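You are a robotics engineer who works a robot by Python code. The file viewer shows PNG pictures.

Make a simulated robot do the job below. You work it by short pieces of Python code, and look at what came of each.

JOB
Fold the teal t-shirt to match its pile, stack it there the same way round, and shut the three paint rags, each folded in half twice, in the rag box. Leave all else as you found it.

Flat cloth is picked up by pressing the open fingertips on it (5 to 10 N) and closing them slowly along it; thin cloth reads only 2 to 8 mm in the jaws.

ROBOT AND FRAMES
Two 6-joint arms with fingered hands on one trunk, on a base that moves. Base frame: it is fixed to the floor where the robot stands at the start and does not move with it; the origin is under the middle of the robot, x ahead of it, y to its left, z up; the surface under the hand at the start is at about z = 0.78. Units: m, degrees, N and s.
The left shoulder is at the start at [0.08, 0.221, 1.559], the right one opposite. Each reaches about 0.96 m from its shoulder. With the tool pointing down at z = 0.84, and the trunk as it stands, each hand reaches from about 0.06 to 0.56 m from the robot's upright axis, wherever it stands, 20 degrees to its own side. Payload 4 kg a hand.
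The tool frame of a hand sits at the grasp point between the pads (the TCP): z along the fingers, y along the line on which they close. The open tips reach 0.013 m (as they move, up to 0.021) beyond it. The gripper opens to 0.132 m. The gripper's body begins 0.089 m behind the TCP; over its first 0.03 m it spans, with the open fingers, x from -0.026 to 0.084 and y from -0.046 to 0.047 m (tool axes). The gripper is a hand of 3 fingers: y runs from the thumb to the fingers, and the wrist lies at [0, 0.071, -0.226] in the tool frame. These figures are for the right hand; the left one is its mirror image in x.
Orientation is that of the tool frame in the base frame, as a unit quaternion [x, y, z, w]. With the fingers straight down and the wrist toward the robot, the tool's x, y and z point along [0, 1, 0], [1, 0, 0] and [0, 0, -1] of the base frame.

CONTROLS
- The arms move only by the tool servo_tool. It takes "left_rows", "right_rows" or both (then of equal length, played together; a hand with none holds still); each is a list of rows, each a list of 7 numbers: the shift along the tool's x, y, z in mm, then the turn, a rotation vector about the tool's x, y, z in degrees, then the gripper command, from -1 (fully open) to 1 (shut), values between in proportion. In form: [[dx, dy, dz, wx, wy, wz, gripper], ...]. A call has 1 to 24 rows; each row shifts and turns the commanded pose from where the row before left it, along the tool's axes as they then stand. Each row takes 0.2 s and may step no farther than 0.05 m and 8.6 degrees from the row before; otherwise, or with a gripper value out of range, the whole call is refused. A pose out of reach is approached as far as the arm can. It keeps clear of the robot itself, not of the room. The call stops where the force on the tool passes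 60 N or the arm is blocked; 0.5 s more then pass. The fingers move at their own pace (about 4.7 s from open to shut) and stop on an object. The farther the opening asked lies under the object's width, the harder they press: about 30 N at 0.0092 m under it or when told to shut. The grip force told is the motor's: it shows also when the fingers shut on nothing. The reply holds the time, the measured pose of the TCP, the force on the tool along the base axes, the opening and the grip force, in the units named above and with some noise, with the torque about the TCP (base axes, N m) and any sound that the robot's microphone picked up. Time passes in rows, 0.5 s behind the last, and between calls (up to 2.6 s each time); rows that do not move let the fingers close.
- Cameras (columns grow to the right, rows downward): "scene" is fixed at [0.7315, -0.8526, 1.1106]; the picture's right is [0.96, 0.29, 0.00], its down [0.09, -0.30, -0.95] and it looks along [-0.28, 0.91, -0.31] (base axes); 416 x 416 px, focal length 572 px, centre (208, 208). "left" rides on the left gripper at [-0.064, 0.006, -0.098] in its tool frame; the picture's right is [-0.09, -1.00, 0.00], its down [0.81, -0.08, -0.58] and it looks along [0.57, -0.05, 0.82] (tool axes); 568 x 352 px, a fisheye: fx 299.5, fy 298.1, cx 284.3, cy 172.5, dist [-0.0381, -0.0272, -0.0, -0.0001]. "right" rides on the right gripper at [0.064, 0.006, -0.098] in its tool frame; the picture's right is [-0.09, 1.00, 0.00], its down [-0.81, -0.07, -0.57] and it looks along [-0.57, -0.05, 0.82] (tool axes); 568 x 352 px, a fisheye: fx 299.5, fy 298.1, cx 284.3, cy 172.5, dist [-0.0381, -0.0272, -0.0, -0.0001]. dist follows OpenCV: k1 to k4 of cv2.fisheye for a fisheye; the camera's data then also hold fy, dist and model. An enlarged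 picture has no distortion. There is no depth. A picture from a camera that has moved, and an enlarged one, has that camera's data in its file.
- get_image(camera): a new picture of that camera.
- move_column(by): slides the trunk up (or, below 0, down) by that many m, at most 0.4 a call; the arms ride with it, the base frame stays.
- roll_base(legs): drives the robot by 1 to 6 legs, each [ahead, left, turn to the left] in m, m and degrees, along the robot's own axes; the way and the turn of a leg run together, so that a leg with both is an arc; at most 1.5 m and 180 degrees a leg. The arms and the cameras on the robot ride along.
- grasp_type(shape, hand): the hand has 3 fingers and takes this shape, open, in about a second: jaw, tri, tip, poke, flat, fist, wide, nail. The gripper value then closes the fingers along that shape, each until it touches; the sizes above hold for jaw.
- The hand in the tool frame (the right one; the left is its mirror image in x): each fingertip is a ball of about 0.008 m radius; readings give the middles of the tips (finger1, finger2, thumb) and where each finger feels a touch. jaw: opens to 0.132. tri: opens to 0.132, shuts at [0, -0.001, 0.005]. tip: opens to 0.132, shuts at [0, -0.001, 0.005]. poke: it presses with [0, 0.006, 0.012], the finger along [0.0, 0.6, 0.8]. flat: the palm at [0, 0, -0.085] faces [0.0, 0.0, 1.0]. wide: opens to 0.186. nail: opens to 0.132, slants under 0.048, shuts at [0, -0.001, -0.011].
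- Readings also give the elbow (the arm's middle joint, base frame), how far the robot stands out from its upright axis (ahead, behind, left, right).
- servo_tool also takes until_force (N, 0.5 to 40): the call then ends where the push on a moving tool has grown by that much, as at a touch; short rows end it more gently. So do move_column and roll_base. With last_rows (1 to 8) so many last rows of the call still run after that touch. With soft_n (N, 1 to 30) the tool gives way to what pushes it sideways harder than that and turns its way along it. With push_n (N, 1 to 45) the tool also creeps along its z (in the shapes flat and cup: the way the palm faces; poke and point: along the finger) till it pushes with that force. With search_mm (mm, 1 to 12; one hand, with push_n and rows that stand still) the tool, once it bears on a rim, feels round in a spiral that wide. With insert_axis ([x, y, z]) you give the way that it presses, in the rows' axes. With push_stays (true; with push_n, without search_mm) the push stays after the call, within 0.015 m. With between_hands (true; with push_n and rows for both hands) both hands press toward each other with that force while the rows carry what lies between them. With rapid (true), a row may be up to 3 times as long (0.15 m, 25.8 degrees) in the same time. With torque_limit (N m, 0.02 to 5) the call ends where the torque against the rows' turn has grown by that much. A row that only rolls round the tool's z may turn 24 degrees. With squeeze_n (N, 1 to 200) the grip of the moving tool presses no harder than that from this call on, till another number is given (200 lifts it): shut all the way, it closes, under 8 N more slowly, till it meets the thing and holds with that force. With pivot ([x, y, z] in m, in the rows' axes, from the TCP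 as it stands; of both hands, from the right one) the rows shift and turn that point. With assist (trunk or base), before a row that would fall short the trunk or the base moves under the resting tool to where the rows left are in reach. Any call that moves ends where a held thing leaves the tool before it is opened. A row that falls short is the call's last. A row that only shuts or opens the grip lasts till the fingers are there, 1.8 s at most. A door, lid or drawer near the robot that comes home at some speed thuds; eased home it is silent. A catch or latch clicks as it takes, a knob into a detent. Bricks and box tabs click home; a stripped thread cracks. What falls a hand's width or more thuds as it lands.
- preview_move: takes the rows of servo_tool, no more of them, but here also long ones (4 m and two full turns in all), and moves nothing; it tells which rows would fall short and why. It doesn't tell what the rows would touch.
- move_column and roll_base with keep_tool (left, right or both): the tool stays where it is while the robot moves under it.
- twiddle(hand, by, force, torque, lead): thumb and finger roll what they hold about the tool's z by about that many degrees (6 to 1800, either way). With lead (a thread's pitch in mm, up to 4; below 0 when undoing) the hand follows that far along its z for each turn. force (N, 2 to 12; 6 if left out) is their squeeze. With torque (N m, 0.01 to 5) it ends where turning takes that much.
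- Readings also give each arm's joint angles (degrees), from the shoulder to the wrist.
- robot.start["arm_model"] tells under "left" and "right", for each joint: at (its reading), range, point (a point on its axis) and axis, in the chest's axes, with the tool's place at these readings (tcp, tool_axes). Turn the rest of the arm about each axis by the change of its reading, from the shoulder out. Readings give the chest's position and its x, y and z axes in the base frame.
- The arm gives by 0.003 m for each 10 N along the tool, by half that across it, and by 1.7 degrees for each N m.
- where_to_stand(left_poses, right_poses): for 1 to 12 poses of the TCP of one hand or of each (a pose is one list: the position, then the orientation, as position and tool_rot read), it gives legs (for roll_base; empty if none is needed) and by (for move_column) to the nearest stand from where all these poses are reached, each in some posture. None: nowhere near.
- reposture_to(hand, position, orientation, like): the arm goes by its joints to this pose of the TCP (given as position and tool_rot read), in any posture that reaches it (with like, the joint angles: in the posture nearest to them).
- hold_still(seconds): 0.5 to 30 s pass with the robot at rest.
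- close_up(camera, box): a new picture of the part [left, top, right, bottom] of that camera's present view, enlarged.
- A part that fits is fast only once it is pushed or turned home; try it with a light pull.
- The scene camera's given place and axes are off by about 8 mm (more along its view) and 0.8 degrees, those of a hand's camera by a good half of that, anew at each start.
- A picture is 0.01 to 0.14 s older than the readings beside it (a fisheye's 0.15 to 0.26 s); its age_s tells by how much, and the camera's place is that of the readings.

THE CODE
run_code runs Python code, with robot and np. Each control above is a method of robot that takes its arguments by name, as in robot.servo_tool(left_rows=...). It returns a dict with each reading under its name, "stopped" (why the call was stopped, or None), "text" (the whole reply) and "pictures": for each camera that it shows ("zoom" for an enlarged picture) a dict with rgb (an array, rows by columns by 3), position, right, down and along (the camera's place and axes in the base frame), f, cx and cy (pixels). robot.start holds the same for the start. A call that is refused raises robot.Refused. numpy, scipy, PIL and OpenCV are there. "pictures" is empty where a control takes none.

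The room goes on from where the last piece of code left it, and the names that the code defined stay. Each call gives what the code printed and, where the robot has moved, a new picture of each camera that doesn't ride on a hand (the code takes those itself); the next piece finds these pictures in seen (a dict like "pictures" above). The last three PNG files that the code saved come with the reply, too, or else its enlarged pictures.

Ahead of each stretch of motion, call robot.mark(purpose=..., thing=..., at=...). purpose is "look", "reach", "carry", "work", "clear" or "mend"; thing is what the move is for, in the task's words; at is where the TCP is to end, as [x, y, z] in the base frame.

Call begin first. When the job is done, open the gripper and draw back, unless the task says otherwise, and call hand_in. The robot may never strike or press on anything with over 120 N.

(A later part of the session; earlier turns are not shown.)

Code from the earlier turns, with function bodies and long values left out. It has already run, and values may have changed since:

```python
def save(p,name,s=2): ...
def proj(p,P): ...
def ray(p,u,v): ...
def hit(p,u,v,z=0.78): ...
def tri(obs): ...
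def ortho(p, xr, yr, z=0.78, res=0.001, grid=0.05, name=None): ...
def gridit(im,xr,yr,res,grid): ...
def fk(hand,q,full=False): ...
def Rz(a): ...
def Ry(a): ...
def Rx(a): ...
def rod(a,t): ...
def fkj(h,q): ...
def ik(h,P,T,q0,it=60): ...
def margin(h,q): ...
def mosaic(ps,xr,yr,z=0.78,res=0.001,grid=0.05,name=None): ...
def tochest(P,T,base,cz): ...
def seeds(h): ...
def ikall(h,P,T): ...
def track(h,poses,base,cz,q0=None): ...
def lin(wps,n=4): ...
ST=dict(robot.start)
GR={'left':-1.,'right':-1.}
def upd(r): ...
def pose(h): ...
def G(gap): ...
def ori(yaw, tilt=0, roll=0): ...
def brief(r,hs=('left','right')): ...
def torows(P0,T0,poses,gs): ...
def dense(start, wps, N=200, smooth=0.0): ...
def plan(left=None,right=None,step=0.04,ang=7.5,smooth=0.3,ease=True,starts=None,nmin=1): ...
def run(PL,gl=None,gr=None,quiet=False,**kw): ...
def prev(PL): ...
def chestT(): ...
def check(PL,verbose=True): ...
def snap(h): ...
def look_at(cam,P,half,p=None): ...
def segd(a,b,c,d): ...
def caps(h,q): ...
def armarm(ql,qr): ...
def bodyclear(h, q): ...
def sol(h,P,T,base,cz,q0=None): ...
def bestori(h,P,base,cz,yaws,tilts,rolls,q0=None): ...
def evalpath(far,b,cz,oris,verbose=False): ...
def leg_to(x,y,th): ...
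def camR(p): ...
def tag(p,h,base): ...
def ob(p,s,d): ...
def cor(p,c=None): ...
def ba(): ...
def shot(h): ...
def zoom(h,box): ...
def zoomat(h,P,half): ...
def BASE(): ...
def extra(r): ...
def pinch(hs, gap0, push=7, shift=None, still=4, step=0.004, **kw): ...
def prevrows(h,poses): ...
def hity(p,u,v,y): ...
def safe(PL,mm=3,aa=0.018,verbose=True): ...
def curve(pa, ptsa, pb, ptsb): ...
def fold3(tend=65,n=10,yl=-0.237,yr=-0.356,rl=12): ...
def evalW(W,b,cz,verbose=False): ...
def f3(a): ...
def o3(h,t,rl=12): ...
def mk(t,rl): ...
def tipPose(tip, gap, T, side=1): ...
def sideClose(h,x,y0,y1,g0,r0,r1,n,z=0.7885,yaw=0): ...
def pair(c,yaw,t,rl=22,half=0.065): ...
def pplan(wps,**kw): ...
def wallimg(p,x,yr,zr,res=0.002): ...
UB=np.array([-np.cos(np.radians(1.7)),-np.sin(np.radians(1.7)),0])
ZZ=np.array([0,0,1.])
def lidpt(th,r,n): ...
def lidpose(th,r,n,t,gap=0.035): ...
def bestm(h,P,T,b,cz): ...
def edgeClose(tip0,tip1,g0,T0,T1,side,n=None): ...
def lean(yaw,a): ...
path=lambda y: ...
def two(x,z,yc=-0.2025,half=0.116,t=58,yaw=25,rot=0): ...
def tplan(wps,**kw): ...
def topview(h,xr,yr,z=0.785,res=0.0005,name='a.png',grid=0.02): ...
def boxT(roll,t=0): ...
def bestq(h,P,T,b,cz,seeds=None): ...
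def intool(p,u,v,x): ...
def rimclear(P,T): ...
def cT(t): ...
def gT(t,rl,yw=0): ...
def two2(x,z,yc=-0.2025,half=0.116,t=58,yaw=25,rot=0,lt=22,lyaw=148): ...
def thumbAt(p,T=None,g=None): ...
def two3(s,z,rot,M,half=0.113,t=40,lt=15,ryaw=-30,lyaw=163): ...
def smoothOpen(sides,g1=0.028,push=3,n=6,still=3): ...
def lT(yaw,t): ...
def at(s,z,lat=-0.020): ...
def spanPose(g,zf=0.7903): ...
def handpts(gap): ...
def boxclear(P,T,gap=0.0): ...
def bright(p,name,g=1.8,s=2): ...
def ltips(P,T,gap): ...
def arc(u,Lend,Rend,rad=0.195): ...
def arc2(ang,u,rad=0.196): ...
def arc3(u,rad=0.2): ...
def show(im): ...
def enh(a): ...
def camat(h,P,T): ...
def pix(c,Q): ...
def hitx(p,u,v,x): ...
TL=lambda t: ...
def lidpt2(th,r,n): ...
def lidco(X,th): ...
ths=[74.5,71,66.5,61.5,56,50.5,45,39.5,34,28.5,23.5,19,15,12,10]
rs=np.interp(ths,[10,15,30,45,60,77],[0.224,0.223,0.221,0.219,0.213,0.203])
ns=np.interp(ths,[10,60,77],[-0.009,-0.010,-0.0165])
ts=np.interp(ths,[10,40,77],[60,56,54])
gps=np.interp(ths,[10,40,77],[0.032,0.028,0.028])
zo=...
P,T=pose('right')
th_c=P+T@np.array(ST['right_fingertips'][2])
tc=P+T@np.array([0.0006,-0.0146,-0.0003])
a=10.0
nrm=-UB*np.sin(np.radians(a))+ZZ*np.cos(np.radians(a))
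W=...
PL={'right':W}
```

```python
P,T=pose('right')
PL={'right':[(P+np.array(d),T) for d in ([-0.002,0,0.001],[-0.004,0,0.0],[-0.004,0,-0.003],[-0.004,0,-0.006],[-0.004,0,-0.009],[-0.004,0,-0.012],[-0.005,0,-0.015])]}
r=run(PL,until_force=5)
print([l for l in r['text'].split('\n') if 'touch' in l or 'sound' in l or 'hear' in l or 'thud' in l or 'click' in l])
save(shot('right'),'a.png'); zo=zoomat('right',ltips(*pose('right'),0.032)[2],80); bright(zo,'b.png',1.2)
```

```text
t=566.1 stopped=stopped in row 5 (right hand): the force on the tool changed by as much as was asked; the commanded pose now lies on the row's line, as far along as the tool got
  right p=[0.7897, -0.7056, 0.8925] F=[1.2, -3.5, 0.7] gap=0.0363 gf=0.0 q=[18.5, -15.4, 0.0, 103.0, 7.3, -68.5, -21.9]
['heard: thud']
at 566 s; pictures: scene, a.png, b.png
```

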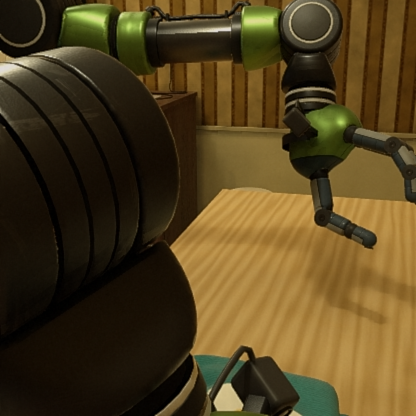

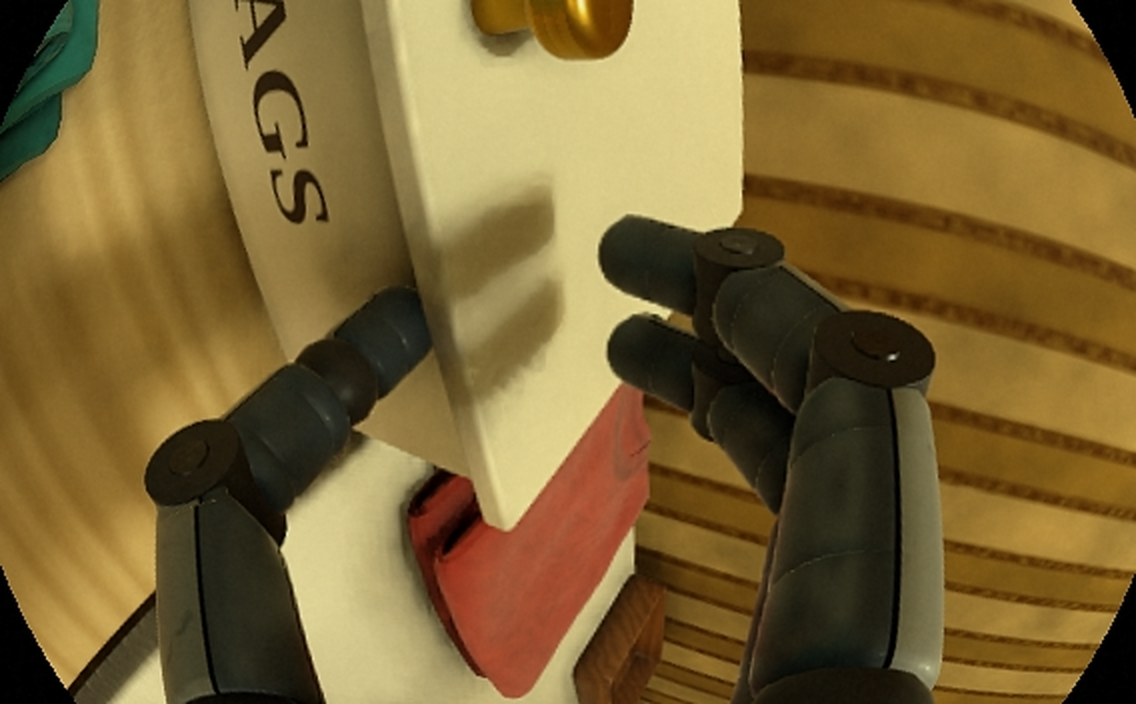

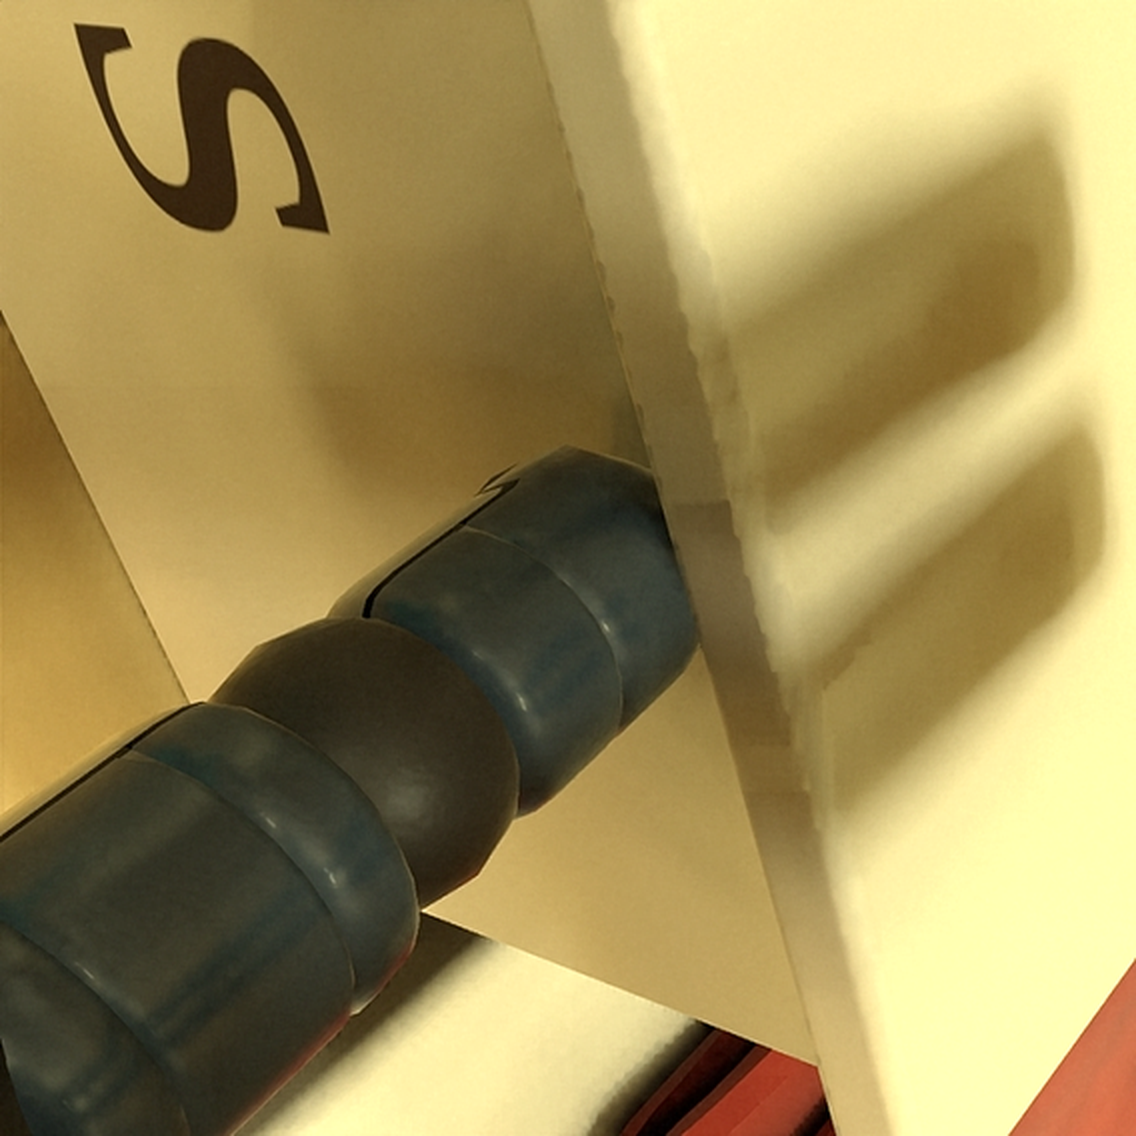

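```python
P,T=pose('right'); Pl,Tl=pose('left')
W=[(P+np.array([-0.028,0,0.002]),T),(np.array([0.735,-0.70,0.945]),TL(62)),(np.array([0.715,-0.68,1.01]),TL(64))]
WL=[(Pl+np.array([-0.004,0.002,0.005]),Tl),(Pl+np.array([-0.022,0.02,0.035]),Rz(-32)@ori(25,60)),(Pl+np.array([-0.04,0.04,0.075]),Rz(-25)@ori(25,62))]
PL,sv=plan(left=WL,right=W,step=0.016)
if safe(PL):
    robot.mark(purpose='clear',thing='rag box',at=[0.715,-0.68,1.01])
    gr=list(np.interp(sv,[0,1.3,3],[GR['right'],GR['right'],-1])); gl=list(np.interp(sv,[0,3],[GR['left'],-1]))
    r=run(PL,gl=gl,gr=gr)
    r=upd(robot.hold_still(seconds=1.5)); brief(r)
    pE=shot('right'); save(pE,'a.png'); save(shot('left'),'b.png'); save(shot('scene'),'c.png')
```

```text
left rows 11 min margin 21 bad [] end q [ 16. -27.   0. 126.  28. -91. -22.]
right rows 11 min margin 17 bad [] end q [ 20. -29.   0. 130.   9. -78. -21.]
arm-arm min 0.233 at 10
NOT SAFE ["left hand would fall short: row 10, 11 (row 10: the arm would meet the robot's body; short by 0.009 m and 1.0 degrees; the last pose is in reach with the trunk moved by -0.1 m; with assist the robot looks for a place from which the rows are in reach)", "right hand would fall short: row 5, 6, 7, 8, 9, 10, 11 (row 5: the arm would meet the robot's body; short by 0.006 m and 0.0 degrees; no clear posture reaches the last pose from here; it does with the base 0.0 m ahead and 0.1 to the left; it does with the tool turned by [0.0, 15.0, 0.0] degrees about the base axes; with assist the robot looks for a place from which the rows are in reach)"] [0.29  0.284 0.276 0.269 0.262 0.255 0.249 0.244 0.24  0.235 0.233]
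at 566 s; pictures: scene
```

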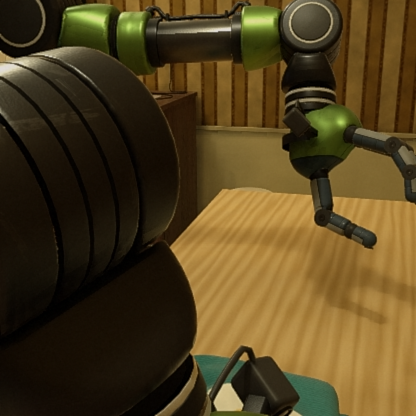

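```python
W=[(P+np.array([-0.025,0,0.003]),T),(np.array([0.760,-0.703,0.945]),TL(55)),(np.array([0.765,-0.69,1.01]),TL(54))]
WL=[(Pl+np.array([0,0.002,0.005]),Tl),(Pl+np.array([0,0.02,0.035]),Rz(-32)@ori(25,58)),(Pl+np.array([0,0.04,0.075]),Rz(-25)@ori(25,58))]
PL,sv=plan(left=WL,right=W,step=0.016)
if safe(PL):
    robot.mark(purpose='clear',thing='rag box',at=[0.63,-0.69,1.01])
    gr=list(np.interp(sv,[0,1.5,3],[GR['right'],GR['right'],-1])); gl=list(np.interp(sv,[0,3],[GR['left'],-1]))
    r=run(PL,gl=gl,gr=gr)
    pE=shot('right'); save(pE,'a.png')
    if not r['stopped']:
        r=upd(robot.roll_base(legs=[[-0.14,0,0]])); brief(r)
        pF=shot('right'); save(pF,'b.png'); save(shot('left'),'c.png')
```

```text
left rows 10 min margin 19 bad [] end q [ 12. -19.   0. 123.  25. -96. -16.]
right rows 10 min margin 19 bad [] end q [ 16. -15.   0. 125.   4. -96. -16.]
arm-arm min 0.283 at 3
t=568.7 stopped=None
  left p=[0.7428, -0.2201, 0.9952] F=[1.1, -1.3, -0.4] gap=0.132 gf=0.0 q=[12.2, -19.3, 0.0, 123.3, 25.0, -96.5, -16.1]
  right p=[0.7641, -0.6895, 1.0111] F=[1.7, -2.9, 0.7] gap=0.1296 gf=0.1 q=[15.7, -15.9, 0.0, 126.0, 4.3, -97.0, -16.3]
t=571.0 stopped=None
  left p=[0.6052, -0.2209, 0.9947] F=[0.7, -1.0, -0.2] gap=0.132 gf=0.1 q=[12.2, -19.3, 0.0, 123.3, 25.0, -96.5, -16.1]
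  right p=[0.6252, -0.6905, 1.0106] F=[1.0, -3.0, 1.0] gap=0.1318 gf=0.0 q=[15.8, -15.9, 0.0, 126.1, 4.4, -96.9, -16.4]
at 571 s; pictures: scene, a.png, b.png, c.png
```

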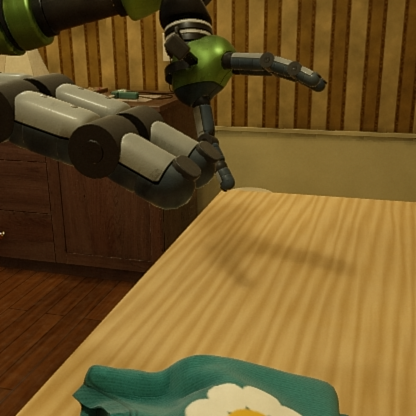

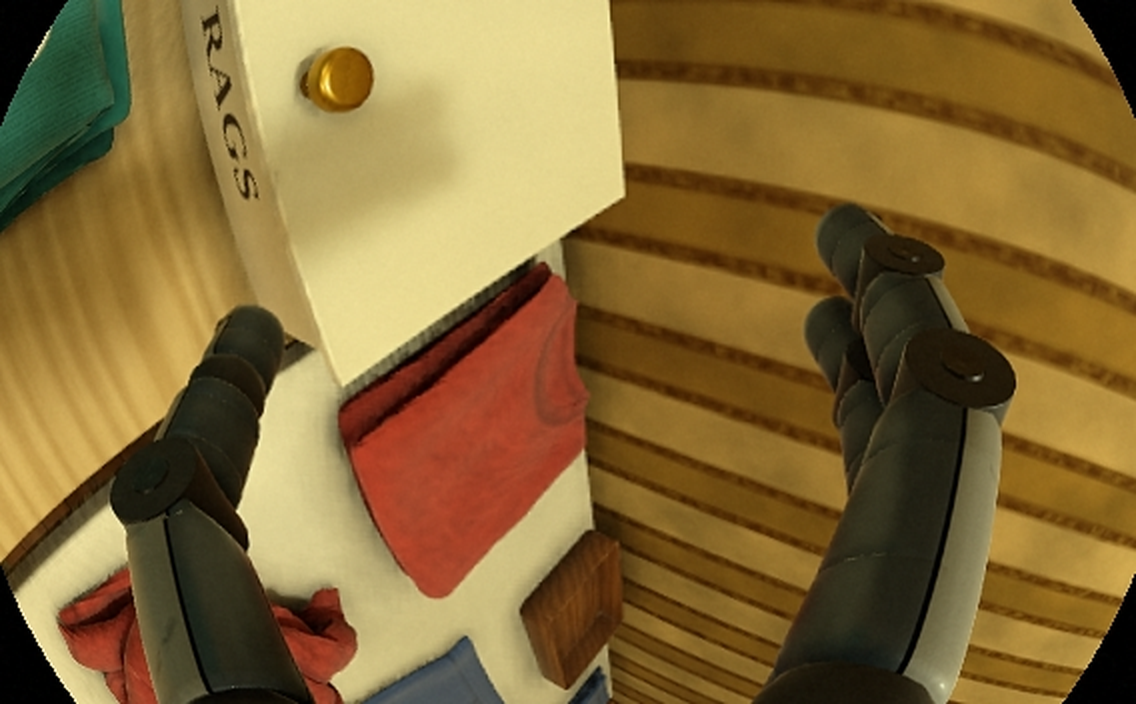

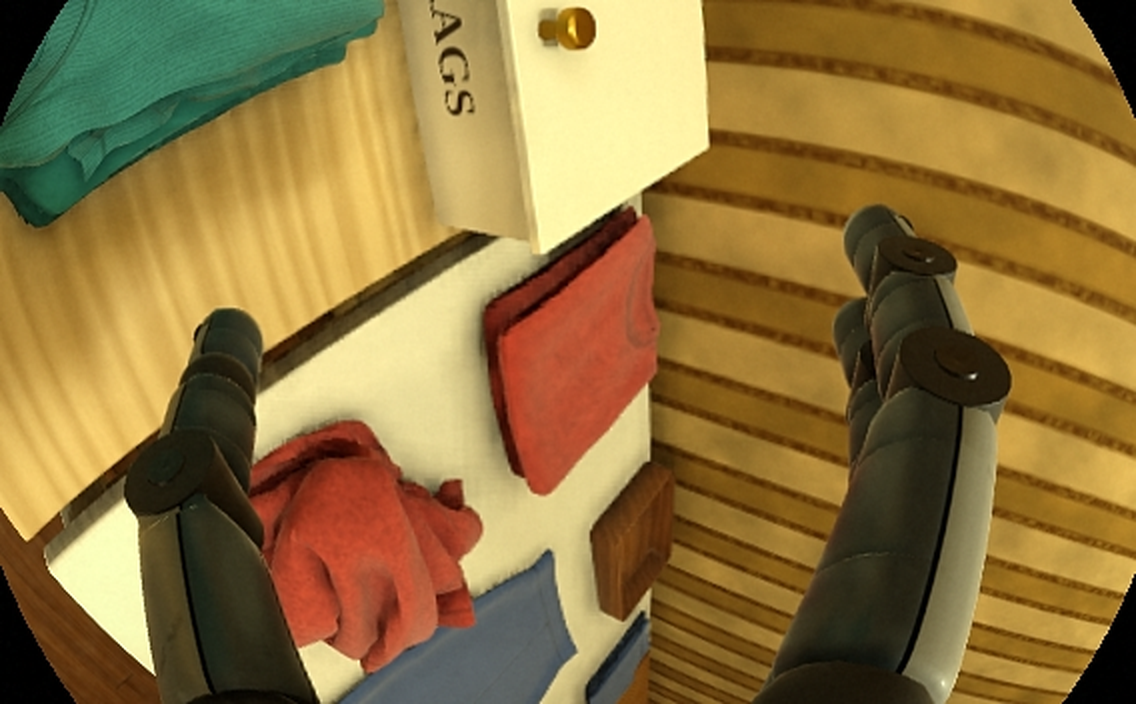

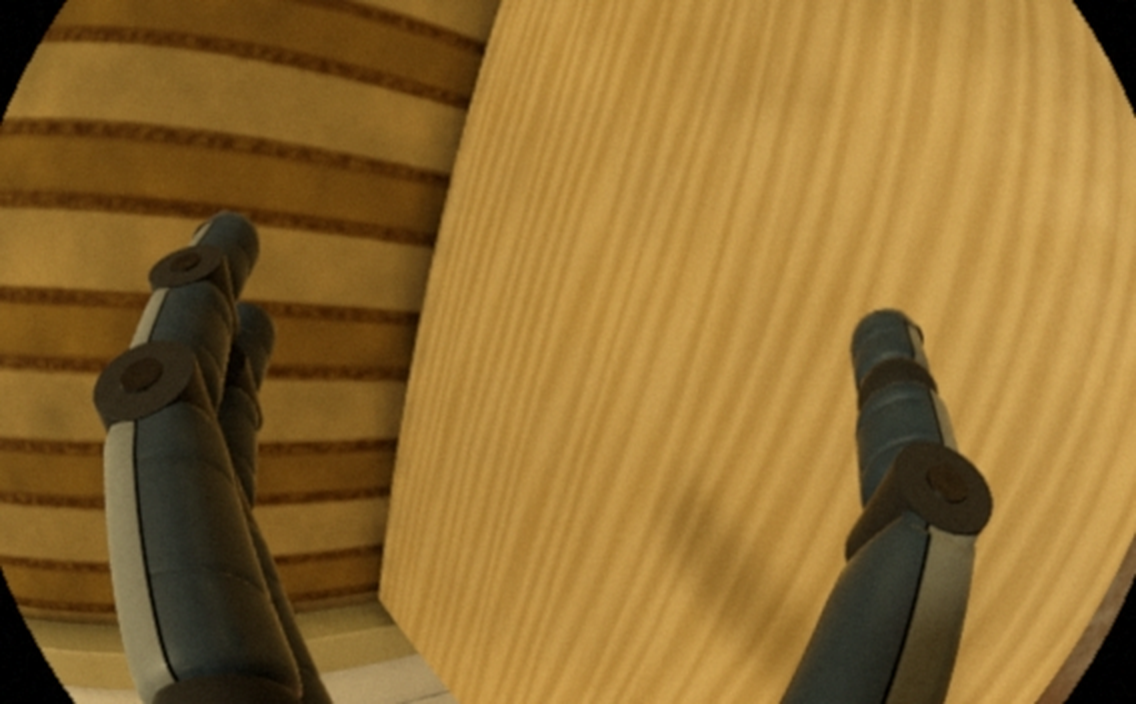

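```python
print('front top',tri([(pE,345/2,386/2),(pF,540/2,253/2)]))
print('back top',tri([(pE,624/2,196/2),(pF,709/2,147/2)]))
zq=zoom('right',[200,60,300,150]); bright(zq,'a.png',1.1)
zr=zoom('scene',[60,316,360,416]); save(zr,'b.png')
```

```text
front top (array([ 0.7848, -0.7686,  0.8776]), [0.0010158473878954207, 0.0010158473878954116])
back top (array([ 1.0078, -0.7582,  0.8825]), [0.0002759753086244626, 0.0002759753086242778])
at 571 s; pictures: a.png, b.png
```

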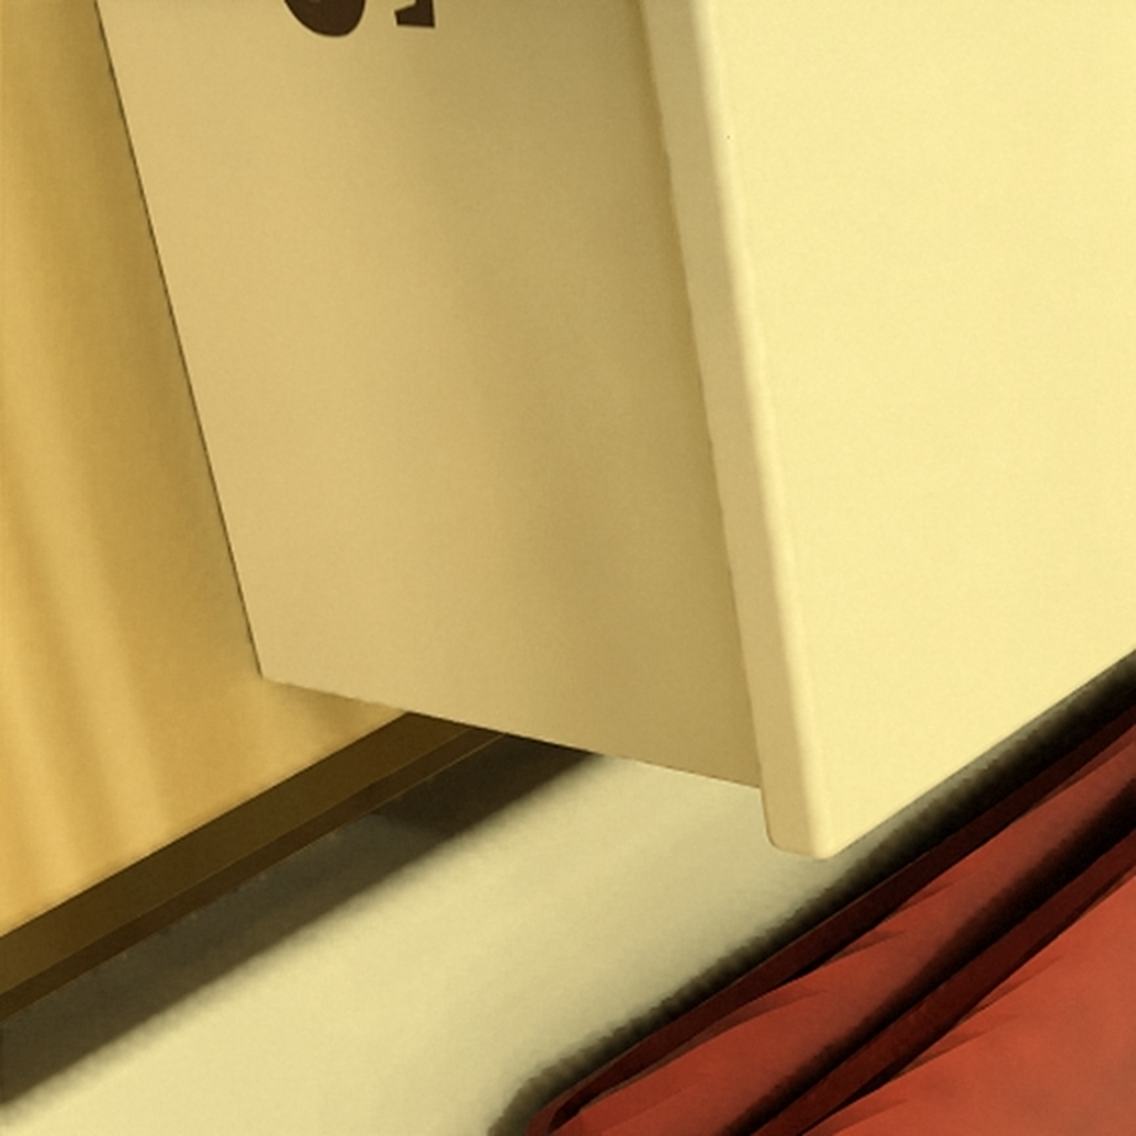

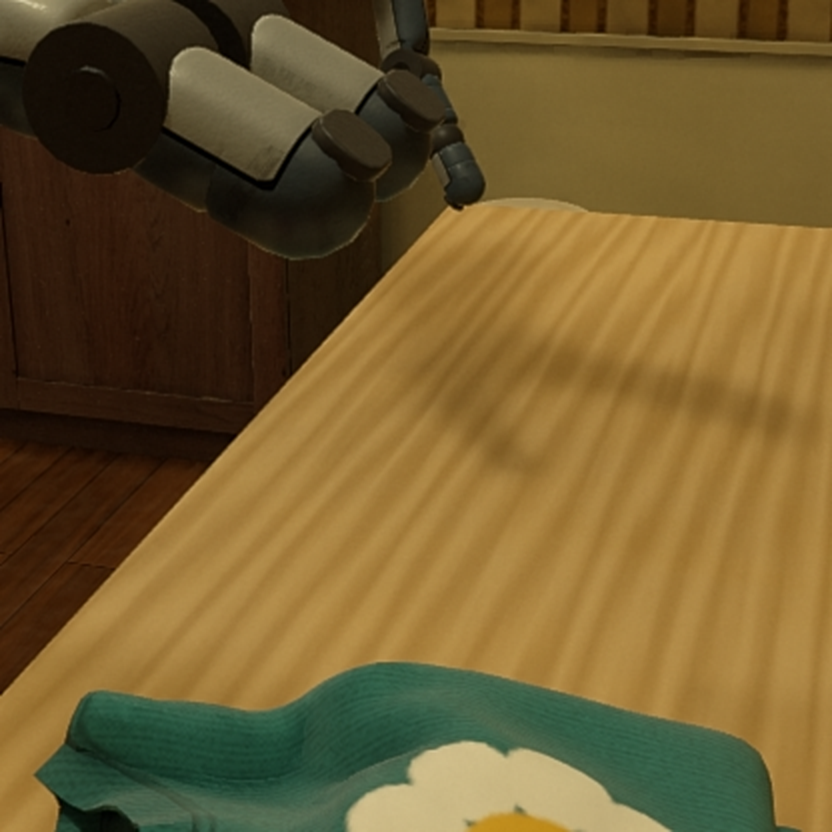

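Request:
hand_in()

```text
Handed in.
```

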